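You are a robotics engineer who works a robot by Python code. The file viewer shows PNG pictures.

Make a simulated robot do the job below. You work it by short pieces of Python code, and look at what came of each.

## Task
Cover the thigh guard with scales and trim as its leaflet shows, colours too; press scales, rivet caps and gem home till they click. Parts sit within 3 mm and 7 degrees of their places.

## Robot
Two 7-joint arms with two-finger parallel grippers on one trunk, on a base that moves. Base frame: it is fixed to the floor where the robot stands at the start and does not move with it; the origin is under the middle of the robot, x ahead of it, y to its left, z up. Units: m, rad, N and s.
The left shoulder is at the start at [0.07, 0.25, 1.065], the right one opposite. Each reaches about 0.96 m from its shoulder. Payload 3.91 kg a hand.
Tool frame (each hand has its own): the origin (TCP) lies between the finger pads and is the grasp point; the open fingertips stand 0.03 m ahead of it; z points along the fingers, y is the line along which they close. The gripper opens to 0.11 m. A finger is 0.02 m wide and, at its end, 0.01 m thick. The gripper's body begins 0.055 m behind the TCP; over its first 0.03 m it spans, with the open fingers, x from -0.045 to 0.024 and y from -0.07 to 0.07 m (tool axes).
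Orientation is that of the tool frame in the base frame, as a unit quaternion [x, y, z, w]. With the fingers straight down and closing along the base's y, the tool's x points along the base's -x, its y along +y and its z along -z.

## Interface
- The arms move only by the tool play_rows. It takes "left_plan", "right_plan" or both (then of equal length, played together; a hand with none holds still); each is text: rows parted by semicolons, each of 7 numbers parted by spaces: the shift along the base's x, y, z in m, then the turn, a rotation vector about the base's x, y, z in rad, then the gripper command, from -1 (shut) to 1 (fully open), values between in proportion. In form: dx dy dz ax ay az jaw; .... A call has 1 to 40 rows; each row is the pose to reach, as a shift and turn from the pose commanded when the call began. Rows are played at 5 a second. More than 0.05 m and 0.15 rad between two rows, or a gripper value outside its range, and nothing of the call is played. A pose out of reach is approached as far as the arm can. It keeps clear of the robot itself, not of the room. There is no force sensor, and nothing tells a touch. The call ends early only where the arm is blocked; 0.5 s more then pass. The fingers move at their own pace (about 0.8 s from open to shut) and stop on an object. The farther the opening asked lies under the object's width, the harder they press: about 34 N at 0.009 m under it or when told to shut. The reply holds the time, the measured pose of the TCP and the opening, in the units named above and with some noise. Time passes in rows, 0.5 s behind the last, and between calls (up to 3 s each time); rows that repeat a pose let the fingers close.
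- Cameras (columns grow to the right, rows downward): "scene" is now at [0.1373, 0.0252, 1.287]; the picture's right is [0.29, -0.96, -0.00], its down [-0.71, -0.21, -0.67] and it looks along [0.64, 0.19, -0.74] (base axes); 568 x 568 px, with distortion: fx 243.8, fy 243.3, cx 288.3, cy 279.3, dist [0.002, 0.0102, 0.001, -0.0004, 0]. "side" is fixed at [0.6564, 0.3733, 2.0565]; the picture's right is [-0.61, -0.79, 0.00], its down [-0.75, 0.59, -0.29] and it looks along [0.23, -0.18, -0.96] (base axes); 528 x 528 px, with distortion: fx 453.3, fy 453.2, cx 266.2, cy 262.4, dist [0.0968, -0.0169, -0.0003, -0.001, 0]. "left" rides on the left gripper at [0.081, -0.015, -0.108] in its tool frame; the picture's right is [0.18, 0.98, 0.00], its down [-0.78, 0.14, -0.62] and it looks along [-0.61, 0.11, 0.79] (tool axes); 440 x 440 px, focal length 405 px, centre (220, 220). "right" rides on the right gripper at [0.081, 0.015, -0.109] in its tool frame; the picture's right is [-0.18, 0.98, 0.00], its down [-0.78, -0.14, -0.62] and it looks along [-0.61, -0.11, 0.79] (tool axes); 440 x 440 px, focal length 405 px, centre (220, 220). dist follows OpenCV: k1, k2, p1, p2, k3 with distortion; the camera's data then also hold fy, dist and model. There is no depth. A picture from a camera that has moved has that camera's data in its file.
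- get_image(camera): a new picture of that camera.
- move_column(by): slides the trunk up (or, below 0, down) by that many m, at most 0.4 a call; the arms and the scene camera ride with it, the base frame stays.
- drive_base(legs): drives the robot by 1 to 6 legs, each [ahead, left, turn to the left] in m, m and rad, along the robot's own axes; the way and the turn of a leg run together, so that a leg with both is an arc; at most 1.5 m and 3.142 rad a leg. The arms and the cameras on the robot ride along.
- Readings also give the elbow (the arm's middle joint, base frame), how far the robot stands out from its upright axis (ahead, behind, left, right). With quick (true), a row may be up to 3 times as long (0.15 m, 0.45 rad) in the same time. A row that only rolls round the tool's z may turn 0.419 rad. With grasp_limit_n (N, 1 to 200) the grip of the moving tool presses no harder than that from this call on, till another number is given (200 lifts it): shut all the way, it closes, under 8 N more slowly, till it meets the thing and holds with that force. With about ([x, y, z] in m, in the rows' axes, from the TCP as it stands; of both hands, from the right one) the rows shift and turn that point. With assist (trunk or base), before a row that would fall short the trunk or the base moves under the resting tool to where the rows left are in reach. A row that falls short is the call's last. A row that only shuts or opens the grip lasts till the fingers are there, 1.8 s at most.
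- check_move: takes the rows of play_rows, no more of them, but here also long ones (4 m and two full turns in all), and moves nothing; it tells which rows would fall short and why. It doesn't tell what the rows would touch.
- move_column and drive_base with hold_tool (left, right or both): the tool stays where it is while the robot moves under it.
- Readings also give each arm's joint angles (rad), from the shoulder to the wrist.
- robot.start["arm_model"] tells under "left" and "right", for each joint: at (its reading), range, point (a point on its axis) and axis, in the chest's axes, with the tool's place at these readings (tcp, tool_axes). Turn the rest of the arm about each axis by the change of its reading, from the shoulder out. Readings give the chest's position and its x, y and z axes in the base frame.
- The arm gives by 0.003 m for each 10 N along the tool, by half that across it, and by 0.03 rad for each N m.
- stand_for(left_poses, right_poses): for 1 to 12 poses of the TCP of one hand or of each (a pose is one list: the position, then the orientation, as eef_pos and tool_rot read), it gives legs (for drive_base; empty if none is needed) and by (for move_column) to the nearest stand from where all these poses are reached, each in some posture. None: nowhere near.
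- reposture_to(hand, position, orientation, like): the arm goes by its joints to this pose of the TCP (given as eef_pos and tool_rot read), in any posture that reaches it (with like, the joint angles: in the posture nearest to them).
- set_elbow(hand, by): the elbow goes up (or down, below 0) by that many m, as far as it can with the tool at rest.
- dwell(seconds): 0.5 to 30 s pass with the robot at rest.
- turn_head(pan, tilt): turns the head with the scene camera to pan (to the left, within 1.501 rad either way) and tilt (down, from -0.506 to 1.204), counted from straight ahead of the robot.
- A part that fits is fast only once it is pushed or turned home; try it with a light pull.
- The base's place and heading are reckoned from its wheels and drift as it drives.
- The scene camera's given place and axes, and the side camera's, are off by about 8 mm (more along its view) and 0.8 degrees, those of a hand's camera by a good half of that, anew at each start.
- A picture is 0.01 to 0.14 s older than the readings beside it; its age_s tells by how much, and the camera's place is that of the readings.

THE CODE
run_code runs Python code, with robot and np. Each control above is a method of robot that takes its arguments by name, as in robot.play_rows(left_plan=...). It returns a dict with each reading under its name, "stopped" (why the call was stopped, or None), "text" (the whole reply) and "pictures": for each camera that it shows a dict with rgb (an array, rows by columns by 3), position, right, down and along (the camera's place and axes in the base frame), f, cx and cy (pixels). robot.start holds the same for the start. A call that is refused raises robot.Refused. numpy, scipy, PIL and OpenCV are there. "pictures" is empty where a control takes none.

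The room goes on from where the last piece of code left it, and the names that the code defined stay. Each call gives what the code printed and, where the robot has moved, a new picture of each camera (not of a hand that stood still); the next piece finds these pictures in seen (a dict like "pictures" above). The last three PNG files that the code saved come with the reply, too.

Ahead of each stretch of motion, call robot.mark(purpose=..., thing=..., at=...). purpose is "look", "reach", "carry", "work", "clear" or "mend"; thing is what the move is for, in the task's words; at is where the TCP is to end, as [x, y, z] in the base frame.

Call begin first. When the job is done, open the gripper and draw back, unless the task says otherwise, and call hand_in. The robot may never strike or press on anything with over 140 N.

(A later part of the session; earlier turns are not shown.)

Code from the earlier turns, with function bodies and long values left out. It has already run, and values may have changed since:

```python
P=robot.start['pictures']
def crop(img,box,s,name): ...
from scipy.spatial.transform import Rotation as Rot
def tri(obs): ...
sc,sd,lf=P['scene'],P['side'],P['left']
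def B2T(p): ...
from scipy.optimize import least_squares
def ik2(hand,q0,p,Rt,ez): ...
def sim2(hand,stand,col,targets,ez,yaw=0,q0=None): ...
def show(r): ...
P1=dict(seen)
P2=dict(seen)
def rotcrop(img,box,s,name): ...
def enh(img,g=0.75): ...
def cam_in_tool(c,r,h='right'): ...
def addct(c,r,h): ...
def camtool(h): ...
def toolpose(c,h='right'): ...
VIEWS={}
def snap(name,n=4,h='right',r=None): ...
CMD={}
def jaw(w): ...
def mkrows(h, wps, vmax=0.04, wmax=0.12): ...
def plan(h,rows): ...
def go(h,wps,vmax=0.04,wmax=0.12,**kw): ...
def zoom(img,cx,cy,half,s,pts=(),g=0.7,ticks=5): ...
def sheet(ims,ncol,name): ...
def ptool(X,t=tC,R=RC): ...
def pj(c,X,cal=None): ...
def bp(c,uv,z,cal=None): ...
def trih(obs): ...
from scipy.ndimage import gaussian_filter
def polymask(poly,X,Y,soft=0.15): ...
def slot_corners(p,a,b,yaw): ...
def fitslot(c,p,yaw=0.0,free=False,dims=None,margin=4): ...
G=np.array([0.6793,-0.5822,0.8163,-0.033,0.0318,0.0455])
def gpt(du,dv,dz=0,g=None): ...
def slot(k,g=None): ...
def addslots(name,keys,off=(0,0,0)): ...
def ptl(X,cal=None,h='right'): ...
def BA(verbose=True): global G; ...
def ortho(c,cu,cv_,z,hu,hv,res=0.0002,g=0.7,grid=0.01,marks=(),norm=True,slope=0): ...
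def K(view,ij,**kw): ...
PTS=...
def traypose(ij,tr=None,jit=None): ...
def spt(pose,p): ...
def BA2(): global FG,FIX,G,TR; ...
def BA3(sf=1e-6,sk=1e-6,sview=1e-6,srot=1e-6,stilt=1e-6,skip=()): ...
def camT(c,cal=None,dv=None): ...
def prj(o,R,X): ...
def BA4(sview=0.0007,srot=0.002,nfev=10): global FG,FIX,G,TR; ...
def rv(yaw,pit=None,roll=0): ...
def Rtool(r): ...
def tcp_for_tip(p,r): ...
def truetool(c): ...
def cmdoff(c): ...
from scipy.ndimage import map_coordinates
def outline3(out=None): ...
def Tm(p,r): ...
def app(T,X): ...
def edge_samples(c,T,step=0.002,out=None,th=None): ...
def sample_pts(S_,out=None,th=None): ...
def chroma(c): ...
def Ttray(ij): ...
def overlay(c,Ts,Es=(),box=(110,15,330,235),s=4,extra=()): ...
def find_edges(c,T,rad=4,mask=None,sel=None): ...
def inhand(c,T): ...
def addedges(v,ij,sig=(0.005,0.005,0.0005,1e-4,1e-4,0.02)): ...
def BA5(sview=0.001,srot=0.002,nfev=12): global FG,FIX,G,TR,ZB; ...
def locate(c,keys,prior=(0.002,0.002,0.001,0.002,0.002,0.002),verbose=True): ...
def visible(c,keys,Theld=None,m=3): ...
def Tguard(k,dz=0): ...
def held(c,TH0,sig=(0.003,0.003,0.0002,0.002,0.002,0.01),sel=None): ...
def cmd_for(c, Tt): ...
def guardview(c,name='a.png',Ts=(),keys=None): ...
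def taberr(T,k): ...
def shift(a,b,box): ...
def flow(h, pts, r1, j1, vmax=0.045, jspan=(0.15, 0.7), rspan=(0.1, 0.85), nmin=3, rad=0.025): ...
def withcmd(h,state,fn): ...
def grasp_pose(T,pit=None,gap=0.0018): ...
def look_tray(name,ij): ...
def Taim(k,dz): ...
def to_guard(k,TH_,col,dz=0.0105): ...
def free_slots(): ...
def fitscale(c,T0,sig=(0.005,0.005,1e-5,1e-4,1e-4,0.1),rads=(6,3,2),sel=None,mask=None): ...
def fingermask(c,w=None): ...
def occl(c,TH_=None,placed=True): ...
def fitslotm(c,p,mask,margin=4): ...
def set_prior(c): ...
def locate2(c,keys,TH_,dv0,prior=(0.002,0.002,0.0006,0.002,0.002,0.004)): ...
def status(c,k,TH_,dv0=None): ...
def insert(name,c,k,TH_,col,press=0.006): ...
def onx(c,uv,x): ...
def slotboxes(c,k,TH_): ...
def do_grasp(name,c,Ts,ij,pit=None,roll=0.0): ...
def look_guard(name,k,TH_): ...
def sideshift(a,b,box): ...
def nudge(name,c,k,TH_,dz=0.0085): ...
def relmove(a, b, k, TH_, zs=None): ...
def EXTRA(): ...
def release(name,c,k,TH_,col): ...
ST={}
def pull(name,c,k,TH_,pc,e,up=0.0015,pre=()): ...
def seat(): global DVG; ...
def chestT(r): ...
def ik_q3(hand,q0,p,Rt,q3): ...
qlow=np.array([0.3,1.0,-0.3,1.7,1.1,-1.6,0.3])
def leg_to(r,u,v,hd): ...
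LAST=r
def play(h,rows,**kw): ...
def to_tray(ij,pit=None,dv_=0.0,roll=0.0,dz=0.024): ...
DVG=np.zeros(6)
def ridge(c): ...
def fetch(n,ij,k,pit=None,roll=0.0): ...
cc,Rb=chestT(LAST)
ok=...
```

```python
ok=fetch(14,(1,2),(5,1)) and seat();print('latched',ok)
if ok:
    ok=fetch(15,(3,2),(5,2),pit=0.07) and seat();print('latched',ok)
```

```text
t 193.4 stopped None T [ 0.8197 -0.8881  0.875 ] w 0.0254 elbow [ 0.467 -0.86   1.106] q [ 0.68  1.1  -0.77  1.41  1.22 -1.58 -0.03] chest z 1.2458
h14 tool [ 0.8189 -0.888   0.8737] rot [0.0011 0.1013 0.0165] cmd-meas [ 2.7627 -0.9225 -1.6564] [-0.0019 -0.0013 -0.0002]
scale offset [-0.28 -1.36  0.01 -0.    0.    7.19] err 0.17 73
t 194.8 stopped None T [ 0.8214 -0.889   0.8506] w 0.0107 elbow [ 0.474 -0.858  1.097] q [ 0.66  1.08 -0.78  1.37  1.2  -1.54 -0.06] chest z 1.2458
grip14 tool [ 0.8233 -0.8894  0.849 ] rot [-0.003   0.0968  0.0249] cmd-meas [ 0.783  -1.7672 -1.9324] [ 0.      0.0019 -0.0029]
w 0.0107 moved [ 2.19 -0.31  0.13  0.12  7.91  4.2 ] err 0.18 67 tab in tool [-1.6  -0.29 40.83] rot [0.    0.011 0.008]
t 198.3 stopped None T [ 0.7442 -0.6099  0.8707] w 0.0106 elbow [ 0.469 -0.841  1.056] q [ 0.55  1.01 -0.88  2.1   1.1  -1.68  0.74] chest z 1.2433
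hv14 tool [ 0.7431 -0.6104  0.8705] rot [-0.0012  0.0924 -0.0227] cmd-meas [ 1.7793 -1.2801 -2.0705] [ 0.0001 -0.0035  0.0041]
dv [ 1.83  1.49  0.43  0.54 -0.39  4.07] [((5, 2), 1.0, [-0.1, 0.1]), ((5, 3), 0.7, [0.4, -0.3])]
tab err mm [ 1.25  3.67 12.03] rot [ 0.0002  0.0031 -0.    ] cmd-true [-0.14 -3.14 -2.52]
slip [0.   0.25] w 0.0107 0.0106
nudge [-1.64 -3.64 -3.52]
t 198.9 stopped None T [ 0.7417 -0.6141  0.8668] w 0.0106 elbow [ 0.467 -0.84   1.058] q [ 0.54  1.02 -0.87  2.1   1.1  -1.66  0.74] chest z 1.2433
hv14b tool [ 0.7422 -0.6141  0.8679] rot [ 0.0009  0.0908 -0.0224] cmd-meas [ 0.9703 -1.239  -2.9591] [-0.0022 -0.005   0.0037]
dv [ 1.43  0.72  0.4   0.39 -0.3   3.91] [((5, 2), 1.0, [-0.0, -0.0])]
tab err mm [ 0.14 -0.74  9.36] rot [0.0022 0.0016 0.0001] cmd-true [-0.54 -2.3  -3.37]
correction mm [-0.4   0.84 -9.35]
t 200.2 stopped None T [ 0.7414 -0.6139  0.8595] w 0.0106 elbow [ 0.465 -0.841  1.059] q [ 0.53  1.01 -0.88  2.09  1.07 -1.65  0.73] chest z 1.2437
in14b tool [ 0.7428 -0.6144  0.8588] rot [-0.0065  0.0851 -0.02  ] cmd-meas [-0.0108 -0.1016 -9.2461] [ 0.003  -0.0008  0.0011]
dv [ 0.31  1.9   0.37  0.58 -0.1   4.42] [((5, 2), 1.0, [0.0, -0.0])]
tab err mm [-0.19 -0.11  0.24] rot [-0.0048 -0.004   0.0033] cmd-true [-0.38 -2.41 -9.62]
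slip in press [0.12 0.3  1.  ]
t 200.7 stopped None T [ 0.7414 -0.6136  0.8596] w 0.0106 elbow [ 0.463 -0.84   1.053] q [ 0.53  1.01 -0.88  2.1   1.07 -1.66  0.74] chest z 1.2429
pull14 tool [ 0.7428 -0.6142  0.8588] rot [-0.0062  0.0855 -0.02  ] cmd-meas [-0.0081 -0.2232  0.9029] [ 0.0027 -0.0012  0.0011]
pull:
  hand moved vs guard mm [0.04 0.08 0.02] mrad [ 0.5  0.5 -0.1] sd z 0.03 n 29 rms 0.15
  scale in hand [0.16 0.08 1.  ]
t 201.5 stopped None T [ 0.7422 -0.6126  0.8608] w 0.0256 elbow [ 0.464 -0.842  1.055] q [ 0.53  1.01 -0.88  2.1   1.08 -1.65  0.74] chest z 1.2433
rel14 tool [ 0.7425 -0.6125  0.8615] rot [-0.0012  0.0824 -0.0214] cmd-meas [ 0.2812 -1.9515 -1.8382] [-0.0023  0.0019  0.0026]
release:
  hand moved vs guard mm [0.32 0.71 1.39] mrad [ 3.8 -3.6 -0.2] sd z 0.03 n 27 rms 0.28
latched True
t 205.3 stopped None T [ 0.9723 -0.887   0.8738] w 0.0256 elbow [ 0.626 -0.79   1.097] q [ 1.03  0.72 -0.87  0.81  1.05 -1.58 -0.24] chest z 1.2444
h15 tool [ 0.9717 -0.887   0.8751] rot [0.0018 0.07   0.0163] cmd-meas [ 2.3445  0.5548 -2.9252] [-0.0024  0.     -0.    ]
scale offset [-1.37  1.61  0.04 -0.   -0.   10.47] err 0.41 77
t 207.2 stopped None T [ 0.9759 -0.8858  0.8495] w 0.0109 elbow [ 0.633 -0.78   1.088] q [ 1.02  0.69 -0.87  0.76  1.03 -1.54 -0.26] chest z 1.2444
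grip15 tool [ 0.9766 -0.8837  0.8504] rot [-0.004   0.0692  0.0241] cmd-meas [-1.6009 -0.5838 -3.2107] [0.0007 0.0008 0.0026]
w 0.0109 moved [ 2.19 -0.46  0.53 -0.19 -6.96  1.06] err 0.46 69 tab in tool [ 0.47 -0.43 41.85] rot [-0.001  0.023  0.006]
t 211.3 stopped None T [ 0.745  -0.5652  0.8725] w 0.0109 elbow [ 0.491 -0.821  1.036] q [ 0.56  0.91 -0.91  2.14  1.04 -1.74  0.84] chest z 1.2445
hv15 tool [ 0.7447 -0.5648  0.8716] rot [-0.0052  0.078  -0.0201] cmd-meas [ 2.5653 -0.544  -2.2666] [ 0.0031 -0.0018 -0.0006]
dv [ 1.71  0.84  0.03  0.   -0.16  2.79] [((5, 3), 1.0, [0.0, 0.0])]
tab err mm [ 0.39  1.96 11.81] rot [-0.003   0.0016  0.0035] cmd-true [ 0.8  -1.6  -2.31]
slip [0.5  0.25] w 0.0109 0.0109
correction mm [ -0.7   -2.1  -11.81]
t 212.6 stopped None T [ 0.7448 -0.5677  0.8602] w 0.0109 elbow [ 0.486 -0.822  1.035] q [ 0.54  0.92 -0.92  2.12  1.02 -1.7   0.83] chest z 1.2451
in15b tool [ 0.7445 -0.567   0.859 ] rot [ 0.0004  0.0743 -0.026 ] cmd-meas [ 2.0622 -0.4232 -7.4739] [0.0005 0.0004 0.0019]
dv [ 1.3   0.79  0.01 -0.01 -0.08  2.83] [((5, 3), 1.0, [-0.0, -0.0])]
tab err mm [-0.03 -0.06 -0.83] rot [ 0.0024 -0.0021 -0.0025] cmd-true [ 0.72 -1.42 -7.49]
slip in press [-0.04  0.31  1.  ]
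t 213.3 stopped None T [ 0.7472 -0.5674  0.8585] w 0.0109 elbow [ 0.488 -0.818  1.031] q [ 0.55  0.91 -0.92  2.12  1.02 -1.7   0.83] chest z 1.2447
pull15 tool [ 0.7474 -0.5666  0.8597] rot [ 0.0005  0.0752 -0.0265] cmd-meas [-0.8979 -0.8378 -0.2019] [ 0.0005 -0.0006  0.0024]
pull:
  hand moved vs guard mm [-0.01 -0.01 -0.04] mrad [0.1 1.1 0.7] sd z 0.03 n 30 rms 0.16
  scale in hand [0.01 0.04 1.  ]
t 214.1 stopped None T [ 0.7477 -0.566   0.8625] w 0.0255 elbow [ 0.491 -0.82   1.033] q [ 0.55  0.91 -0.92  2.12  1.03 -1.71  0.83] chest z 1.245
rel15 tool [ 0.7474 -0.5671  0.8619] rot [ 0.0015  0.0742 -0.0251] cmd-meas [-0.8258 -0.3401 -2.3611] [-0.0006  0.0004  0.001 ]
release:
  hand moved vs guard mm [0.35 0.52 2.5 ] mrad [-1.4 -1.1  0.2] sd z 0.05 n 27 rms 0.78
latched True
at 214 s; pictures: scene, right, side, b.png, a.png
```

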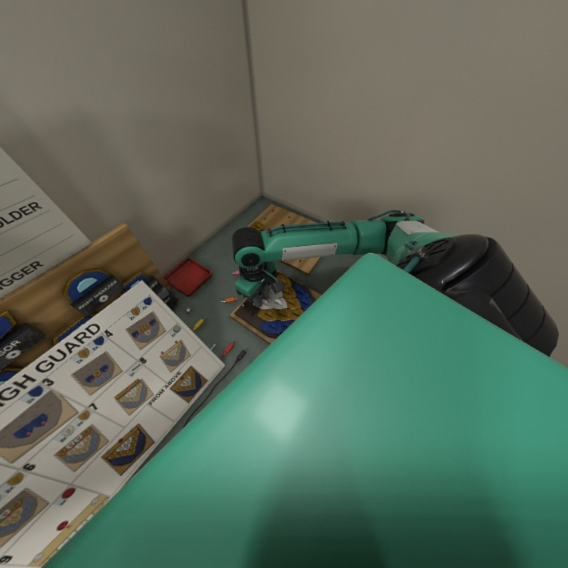

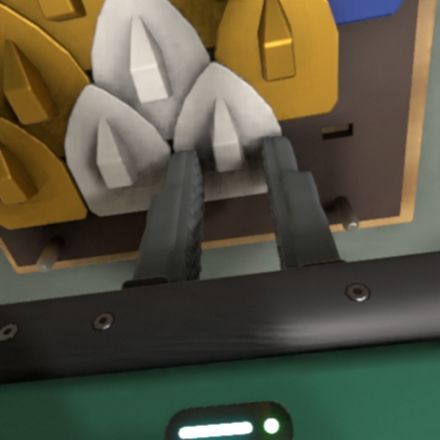

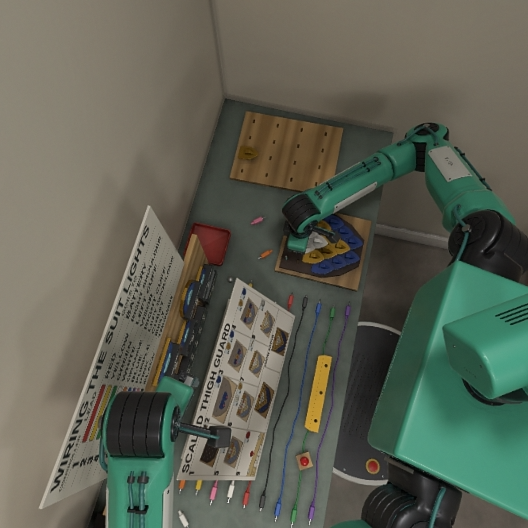

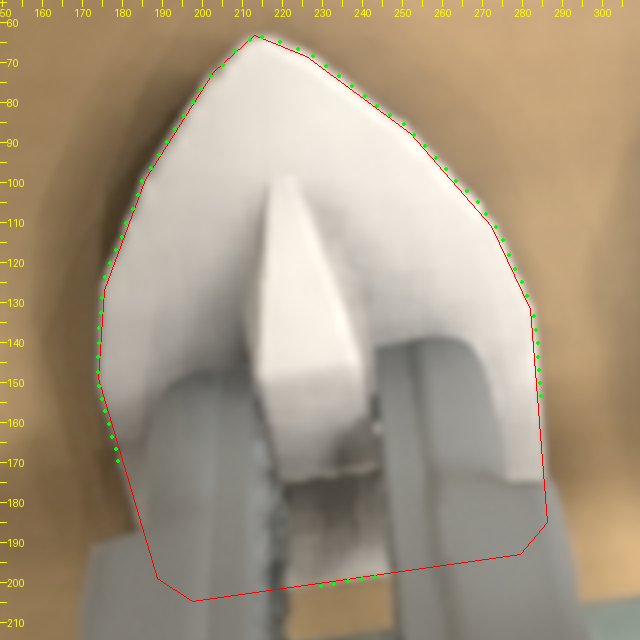

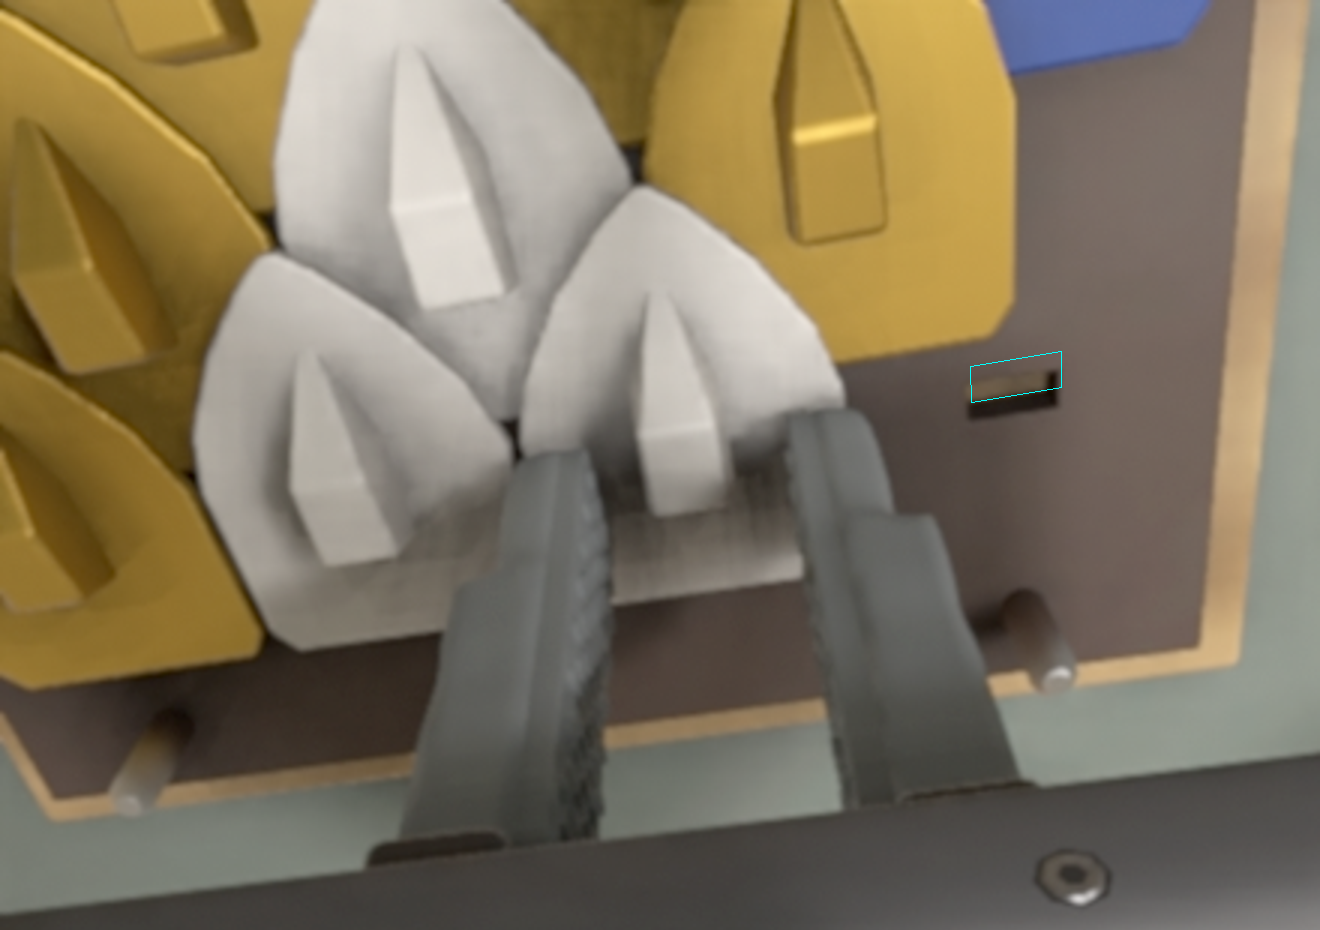

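```python
Gold=np.array([0.677,-0.5863,0.8201,-0.0251])
def toloc(p,g):
    c,s=np.cos(g[3]),np.sin(g[3]);d=np.array(p)-g[:3];return np.array([c*d[0]+s*d[1],-s*d[0]+c*d[1],d[2]])
print({k:toloc(v,Gold) for k,v in PTS.items()})
LE=dict(top=0.1121,side=0.0981);POST=np.array([0.0994,0.070,0.020])
def line_edges(c,a,b,mask,rad=5,step=0.002,sign=None):
    n=max(2,int(np.linalg.norm(b-a)/step));P_=a+np.linspace(0,1,n)[:,None]*(b-a);uv=pj(c,P_);t=uv[-1]-uv[0];t/=np.linalg.norm(t);nv=np.array([t[1],-t[0]])
    L=gaussian_filter(c['rgbf'].mean(2),0.5);d=np.arange(-rad-1,rad+1.01,0.25);out=[]
    for X,p in zip(P_,uv):
        Q=p+d[:,None,None]*nv+np.array([-1,0,1])[None,:,None]*t
        if Q.min()<1 or Q.max()>438 or mask[Q[...,1].astype(int),Q[...,0].astype(int)].any():continue
        pr=map_coordinates(L,[Q[...,1],Q[...,0]],order=1).mean(1);g=pr[4:]-pr[:-4]
        if sign is not None: g=g*np.sign(nv@(pj(c,X+0.001*sign)[0]-p))
        else: g=np.abs(g)
        j=g.argmax()
        if g[j]<4 or j<2 or j>len(g)-3:continue
        lo,hi=max(j-4,0),j+5;w=np.clip(g[lo:hi]-0.5*g[j],0,None);out.append(np.r_[X,p+nv*(w@d[2:-2][lo:hi]/w.sum()),nv])
    return np.array(out).reshape(-1,7)
def leather_edges(c,mask,rad):
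    o,_=camT(c);ol=toloc(o,G);eu,ev=gpt(1,0)-gpt(0,0),gpt(0,1)-gpt(0,0)
    out={'top':line_edges(c,gpt(LE['top'],-0.094),gpt(LE['top'],0.094),mask,rad,sign=eu)}
    for nm,s in(('left',1),('right',-1)):
        if s*ol[1]<LE['side']-0.01:out[nm]=line_edges(c,gpt(0.02,s*LE['side']),gpt(0.108,s*LE['side']),mask,rad,sign=s*ev)
    return out
for v,TH_ in(('hv15',ST['TH']),('in15b',ST['TH']),('hv14',ST['TH']),('hv13',ST['TH']),('hv12',ST['TH'])):
    c=VIEWS[v];E=leather_edges(c,occl(c,TH_),5)
    for nm,e in E.items():
        if len(e)>3:
            loc=np.array([toloc(p,G) for p in bp(c,e[:,3:5],G[2])]);i=0 if nm=='top' else 1;pf=np.polyfit(loc[:,1-i]-loc[:,1-i].mean(),loc[:,i],1);print(v,nm,len(e),'mean %.4f'%pf[1],'slope %.4f'%pf[0],'at %.3f'%loc[:,1-i].mean())
c=VIEWS['hv15'];sheet([zoom(c['rgbf'],*pj(c,gpt(*(POST*[1,s,1])))[0],25,10,pj(c,[gpt(*(POST*[1,s,1])),gpt(*(POST*[1,s,0]))])) for s in(1,-1)],2,'a.png')
```

```text
{'boardBR': array([ 0.1232, -0.1074, -0.0088]), 'leathBR': array([ 0.1121, -0.0981, -0.0001]), 'postR': array([ 0.0994, -0.0699,  0.02  ]), 'trayFL': array([ 0.0142, -0.1569, -0.01  ])}
hv15 top 57 mean 0.1119 slope 0.0023 at -0.010
hv15 left 42 mean 0.0980 slope -0.0018 at 0.065
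hv15 right 8 mean -0.0979 slope 0.0008 at 0.101
in15b top 58 mean 0.1121 slope 0.0035 at -0.008
in15b left 43 mean 0.0981 slope -0.0024 at 0.064
in15b right 4 mean -0.0981 slope -0.0002 at 0.105
hv14 top 47 mean 0.1121 slope 0.0050 at 0.004
hv14 right 23 mean -0.0993 slope 0.0212 at 0.062
hv13 top 34 mean 0.1122 slope 0.0111 at -0.010
hv13 right 26 mean -0.0983 slope 0.0024 at 0.046
hv12 left 43 mean 0.0985 slope 0.0037 at 0.064
at 214 s; pictures: a.png
```

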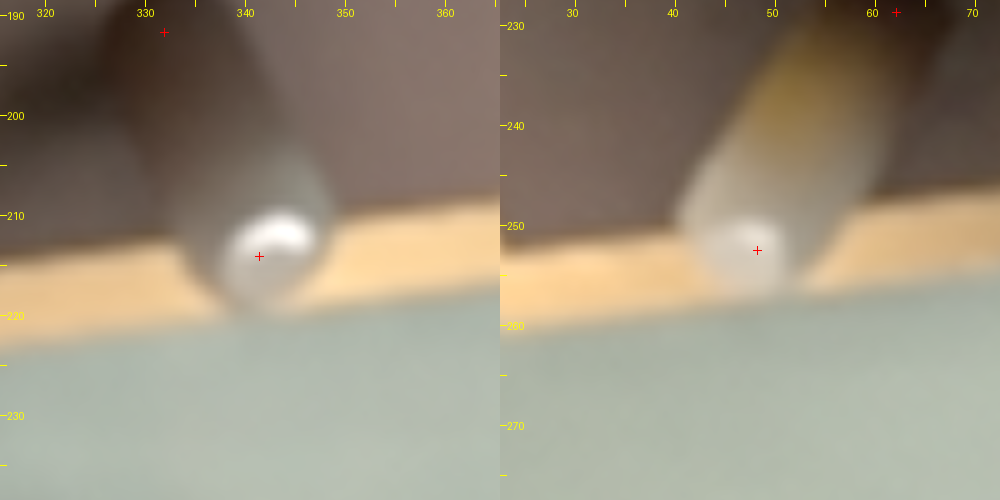

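```python
def locate3(c,keys,mask_fn,dv0,prior=(0.002,0.002,0.0006,0.002,0.002,0.005),extra=None):
    c['dv']=dv0.copy()
    for it,rad in enumerate((8,4,3)):
        mask=mask_fn(c);obs=[]
        for k in keys:
            f_=fitslotm(c,slot(k),mask,6 if it==0 else 4)
            if f_ is not None and f_[4]<0.45 and f_[3]>0.8:obs.append((k,)+f_)
        Es=leather_edges(c,mask,rad)
        if extra: Es.update(extra(c,mask,rad))
        E=np.concatenate([e for e in Es.values()]) if Es else np.zeros((0,7))
        if len(E)<8 and not obs: print('NO LANDMARKS');continue
        ge=lambda x:((prj(*camT(c,None,x),E[:,:3])-E[:,3:5])*E[:,5:7]).sum(1)
        gs=lambda x:np.ravel([prj(*camT(c,None,x),slot(o[0]))[0]-o[2] for o in obs])
        w=np.ones(len(E))
        for sc_ in(2,1,0.5,0.5):
            s=least_squares(lambda x:np.r_[gs(x)/0.2,w*ge(x)/0.8,(x-dv0)/np.array(prior)],c['dv'],x_scale=1e-3);c['dv']=s.x;w=1/np.sqrt(1+(ge(s.x)/sc_)**2)
    print('dv',np.round(c['dv']*1000,2),{k:len(e) for k,e in Es.items()},'med %.2f'%np.median(np.abs(ge(c['dv']))))
def status(c,k,TH_,dv0=None):
    locate3(c,[q for q in free_slots() if q!=k],lambda c:occl(c,TH_),DVG if dv0 is None else dv0)
    p,R=truetool(c);T=Tm(p,R)@TH_;e,rr=taberr(T,k)
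    print('tab err mm',np.round(e,2),'rot',np.round(rr,4),'cmd-true',np.round((CMD['right'][0]-p)*1000,2));return T,e
def EXTRA(): return [gpt(*(POST*[1,s,1])) for s in(1,-1)]+[gpt(LE['top'],s*LE['side']) for s in(1,-1)]
GOFF=np.array([0.0005,-0.0015,-0.0022])
ok=fetch(16,(3,1),(5,3)) and seat();print('latched',ok)
```

```text
t 217.6 stopped None T [ 0.9726 -0.8286  0.8727] w 0.0255 elbow [ 0.619 -0.789  1.083] q [ 0.99  0.71 -0.89  0.98  1.06 -1.64 -0.08] chest z 1.2446
h16 tool [ 0.9728 -0.8282  0.8719] rot [-0.0025  0.1008  0.0174] cmd-meas [1.1252 0.0124 0.1508] [ 0.0017 -0.0008 -0.0011]
scale offset [-1.07  0.54 -0.03  0.    0.   -5.84] err 0.34 74
t 218.9 stopped None T [ 0.974  -0.8282  0.8497] w 0.0105 elbow [ 0.623 -0.78   1.075] q [ 0.97  0.69 -0.89  0.93  1.05 -1.59 -0.09] chest z 1.2446
grip16 tool [ 0.9732 -0.828   0.8484] rot [0.0021 0.0971 0.0079] cmd-meas [ 0.7812  0.2864 -1.3922] [-0.0009  0.002   0.0014]
w 0.0105 moved [ -1.16  -0.35  -0.18  -0.05 -10.84  -7.22] err 0.28 68 tab in tool [-0.   -0.39 40.71] rot [ 0.004 -0.009  0.015]
t 223.1 stopped None T [ 0.7461 -0.5238  0.8693] w 0.0105 elbow [ 0.53  -0.809  1.038] q [ 0.7   0.85 -1.09  2.13  1.08 -1.72  0.96] chest z 1.2434
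hv16 tool [ 0.7488 -0.5222  0.8691] rot [ 0.0066  0.1063 -0.011 ] cmd-meas [-1.0172  0.7846 -2.2107] [-0.0035  0.0016 -0.0014]
dv [-2.86  1.06 -0.24 -0.22  0.96  7.77] {'top': 46, 'left': 27, 'right': 0} med 0.07
tab err mm [-1.55 -0.61 10.2 ] rot [ 0.0033 -0.0006  0.009 ] cmd-true [ 1.89 -0.82 -1.9 ]
slip [0.25 2.  ] w 0.0105 0.0105
correction mm [  1.39   0.68 -10.2 ]
t 224.3 stopped None T [ 0.7499 -0.5212  0.8587] w 0.0105 elbow [ 0.531 -0.803  1.032] q [ 0.69  0.84 -1.09  2.1   1.07 -1.71  0.95] chest z 1.2432
in16b tool [ 0.749  -0.5225  0.8595] rot [ 0.0009  0.1165 -0.0198] cmd-meas [ 0.1022  1.7445 -8.7937] [-0.0005 -0.0079 -0.0017]
dv [-2.27  1.94 -0.2  -0.03  0.8   8.03] {'top': 44, 'left': 28, 'right': 0} med 0.07
tab err mm [-1.1  -0.19  0.68] rot [-0.0029  0.0094  0.0007] cmd-true [ 2.39 -0.76 -8.54]
slip in press [ 0.11 -0.06  0.99]
t 225.1 stopped None T [ 0.7483 -0.5209  0.8612] w 0.0105 elbow [ 0.533 -0.809  1.033] q [ 0.69  0.84 -1.09  2.12  1.07 -1.72  0.96] chest z 1.2434
pull16 tool [ 0.7481 -0.5219  0.8603] rot [ 0.0001  0.1147 -0.018 ] cmd-meas [ 1.0466  1.0952 -0.4994] [ 0.0002 -0.0061 -0.0036]
pull:
  hand moved vs guard mm [-0.02 -0.01  0.08] mrad [ 0.8  4.6 -0.1] sd z 0.07 n 27 rms 0.20
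  scale in hand [0.07 0.15 1.  ]
t 226.5 stopped None T [ 0.7471 -0.5212  0.8622] w 0.0255 elbow [ 0.533 -0.806  1.034] q [ 0.68  0.84 -1.09  2.12  1.06 -1.71  0.96] chest z 1.2436
rel16 tool [ 0.7478 -0.521   0.8614] rot [-0.0007  0.1049 -0.0186] cmd-meas [ 1.3019  0.2473 -1.6897] [ 0.001   0.0037 -0.0029]
release:
  hand moved vs guard mm [-0.27 -0.06  1.93] mrad [ -6.7 -11.3  -0.4] sd z 0.10 n 24 rms 1.04
latched True
at 227 s; pictures: scene, right, side, b.png, a.png
```

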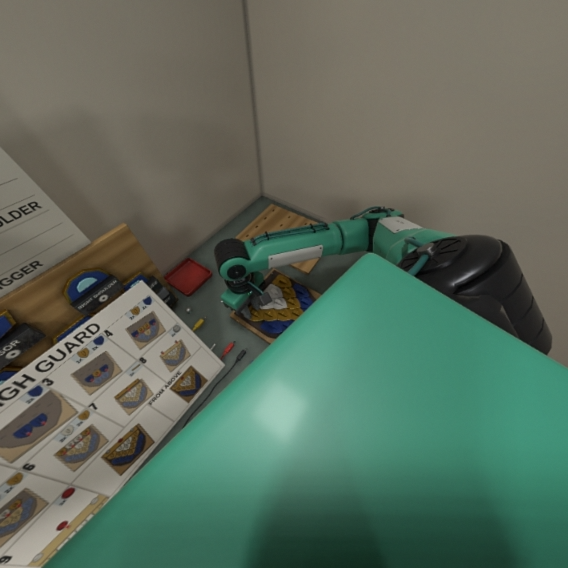

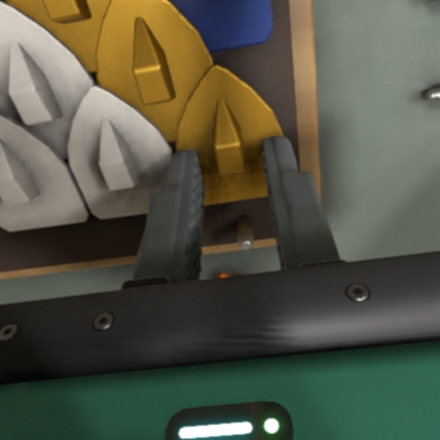

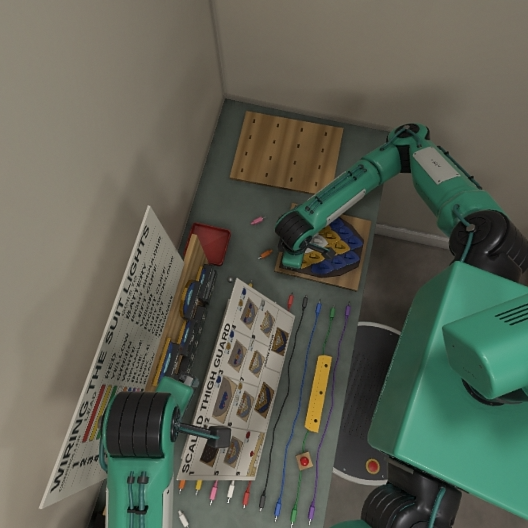

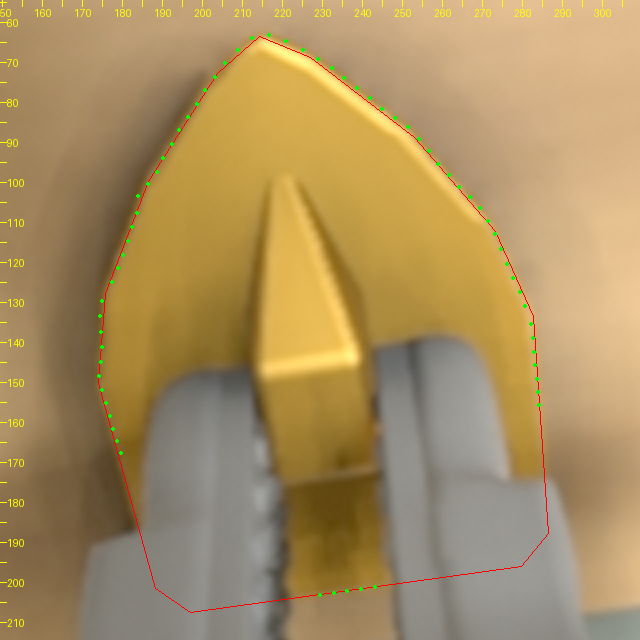

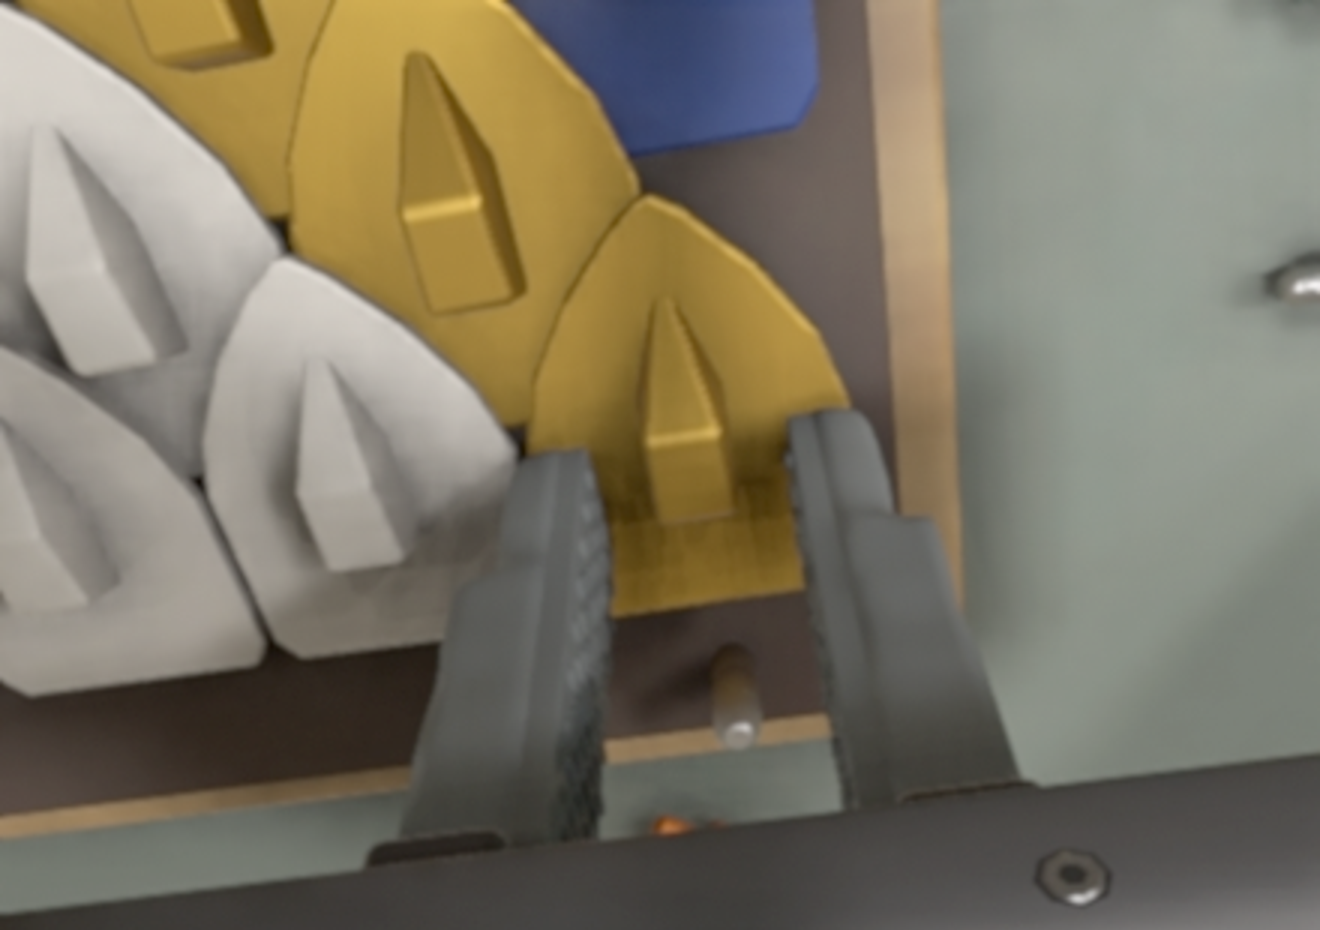

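```python
def asview(p,h):
    c=dict(p);c['rgbf']=c['rgb'].astype(float);c['hand']=h;return c
La,Lb=asview(P['left'],'left'),asview(P1['left'],'left')
for n,a,b in [('hole L',(256,110),(247,59.5)),('hole M',(197,140),(204.5,82.5)),('hole R',(144,166),(163.5,105))]:
    X,e=tri([(P['left'],a),(P1['left'],b),(sd,{'hole L':(315.5,420.5),'hole M':(321,392.5),'hole R':(326,365.5)}[n])]);print(n,B2T(X),np.round(e,4))
sheet([ortho(La,0.615,-0.13,0.81,0.055,0.17,0.0002),ortho(Lb,0.615,-0.13,0.81,0.055,0.17,0.0002)],1,'a.png')
crop(enh(P2['scene']['rgb']),(70,375,230,505),8,'b.png')
```

```text
hole L [ 0.611  -0.1117  0.8153] [0.0015 0.0007 0.0019]
hole M [ 0.61   -0.1799  0.8165] [0.0018 0.0016 0.0003]
hole R [ 0.6099 -0.2494  0.8136] [0.001  0.0018 0.0008]
at 227 s; pictures: a.png, b.png
```

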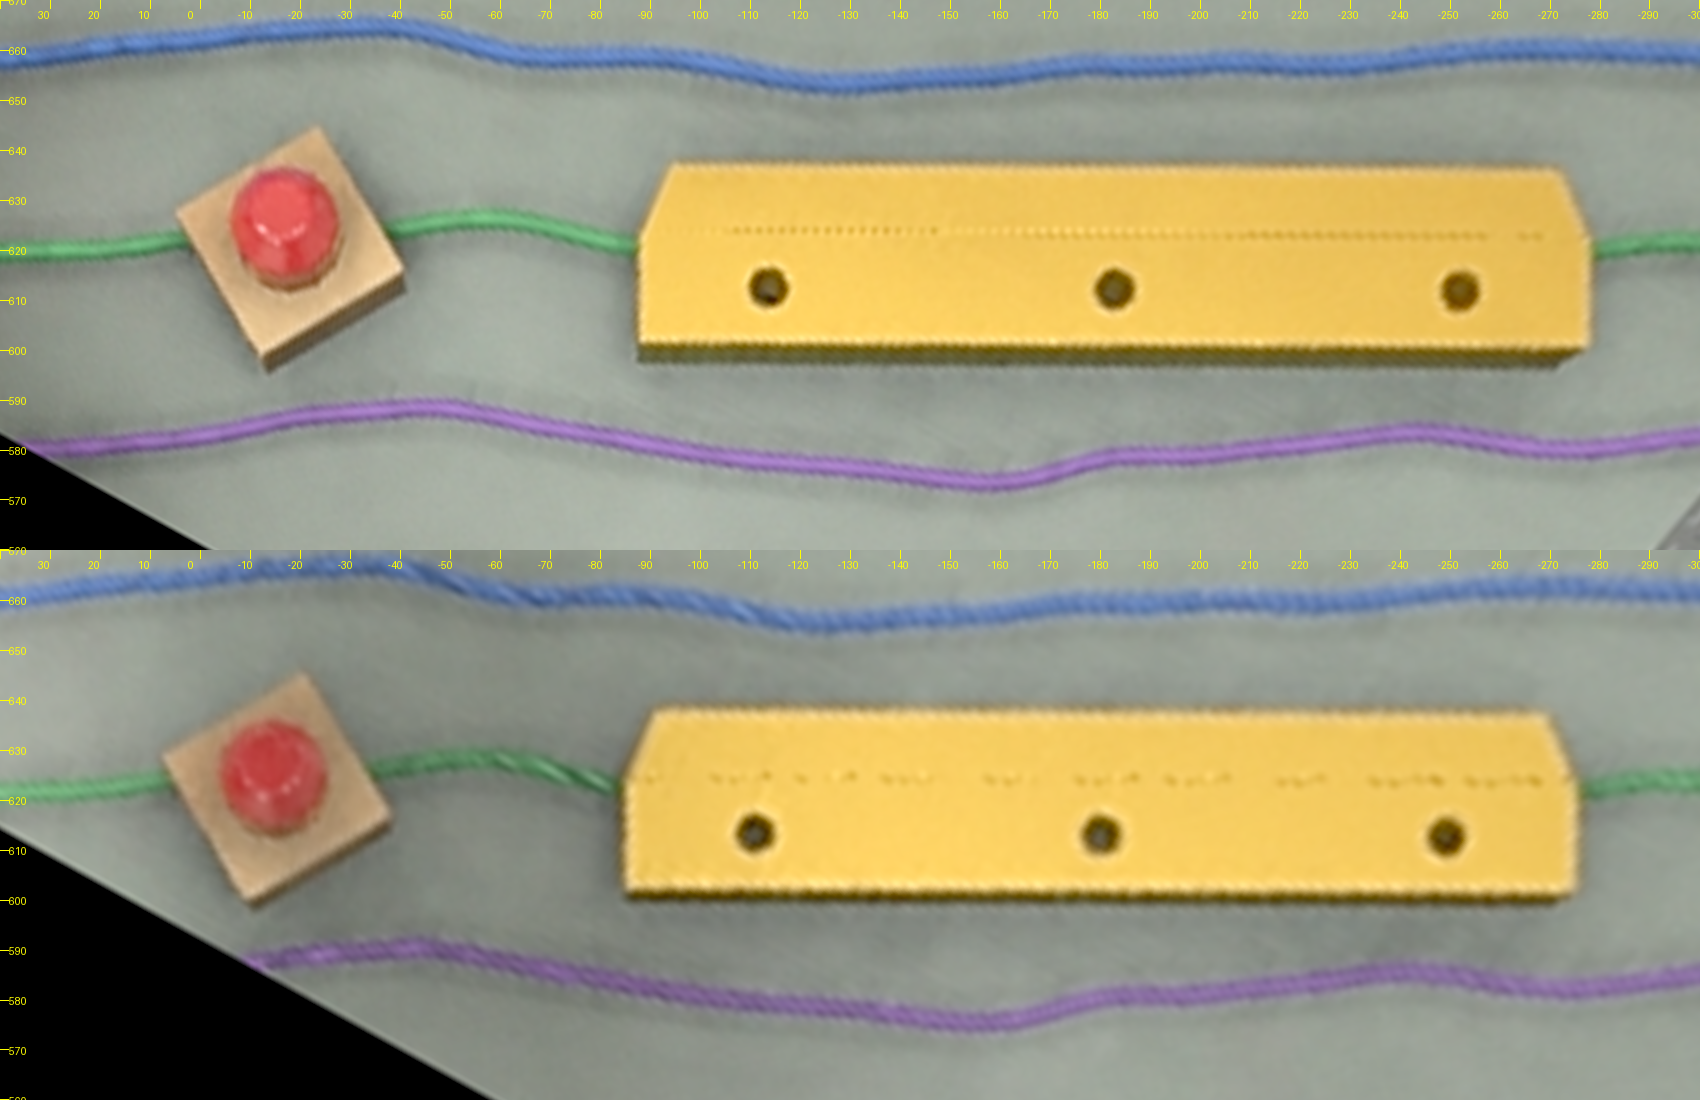

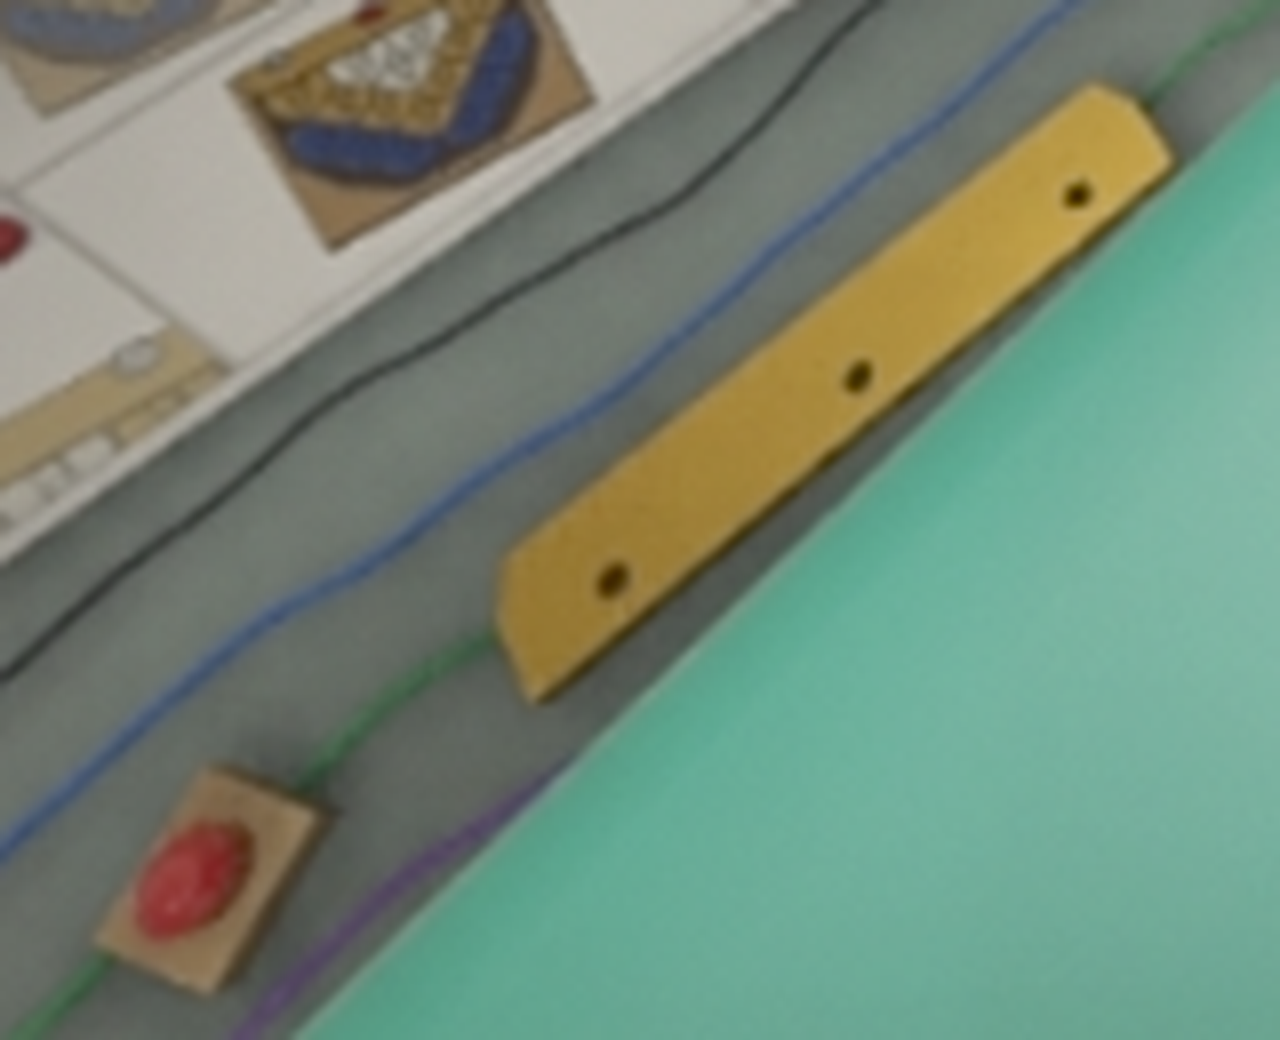

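```python
robot.mark(purpose='look',thing='second rivet cap',at=list(LAST['right_eef_pos']))
r=robot.turn_head(pan=1.15,tilt=0.9)
def avgimg(cam,n=6):
    ps=[robot.get_image(camera=cam)['pictures'][cam] for i in range(n)];c=dict(ps[-1]);c['rgbf']=np.mean([p['rgb'] for p in ps],0);c['rgb']=c['rgbf'].round().astype(np.uint8);return c
SL1=avgimg('scene');crop(enh(SL1['rgb']),(0,100,568,450),3,'a.png')
SD1=avgimg('side');crop(enh(SD1['rgb']),(170,90,410,330),6,'b.png')
```

```text
at 229 s; pictures: scene, side, a.png, b.png
```

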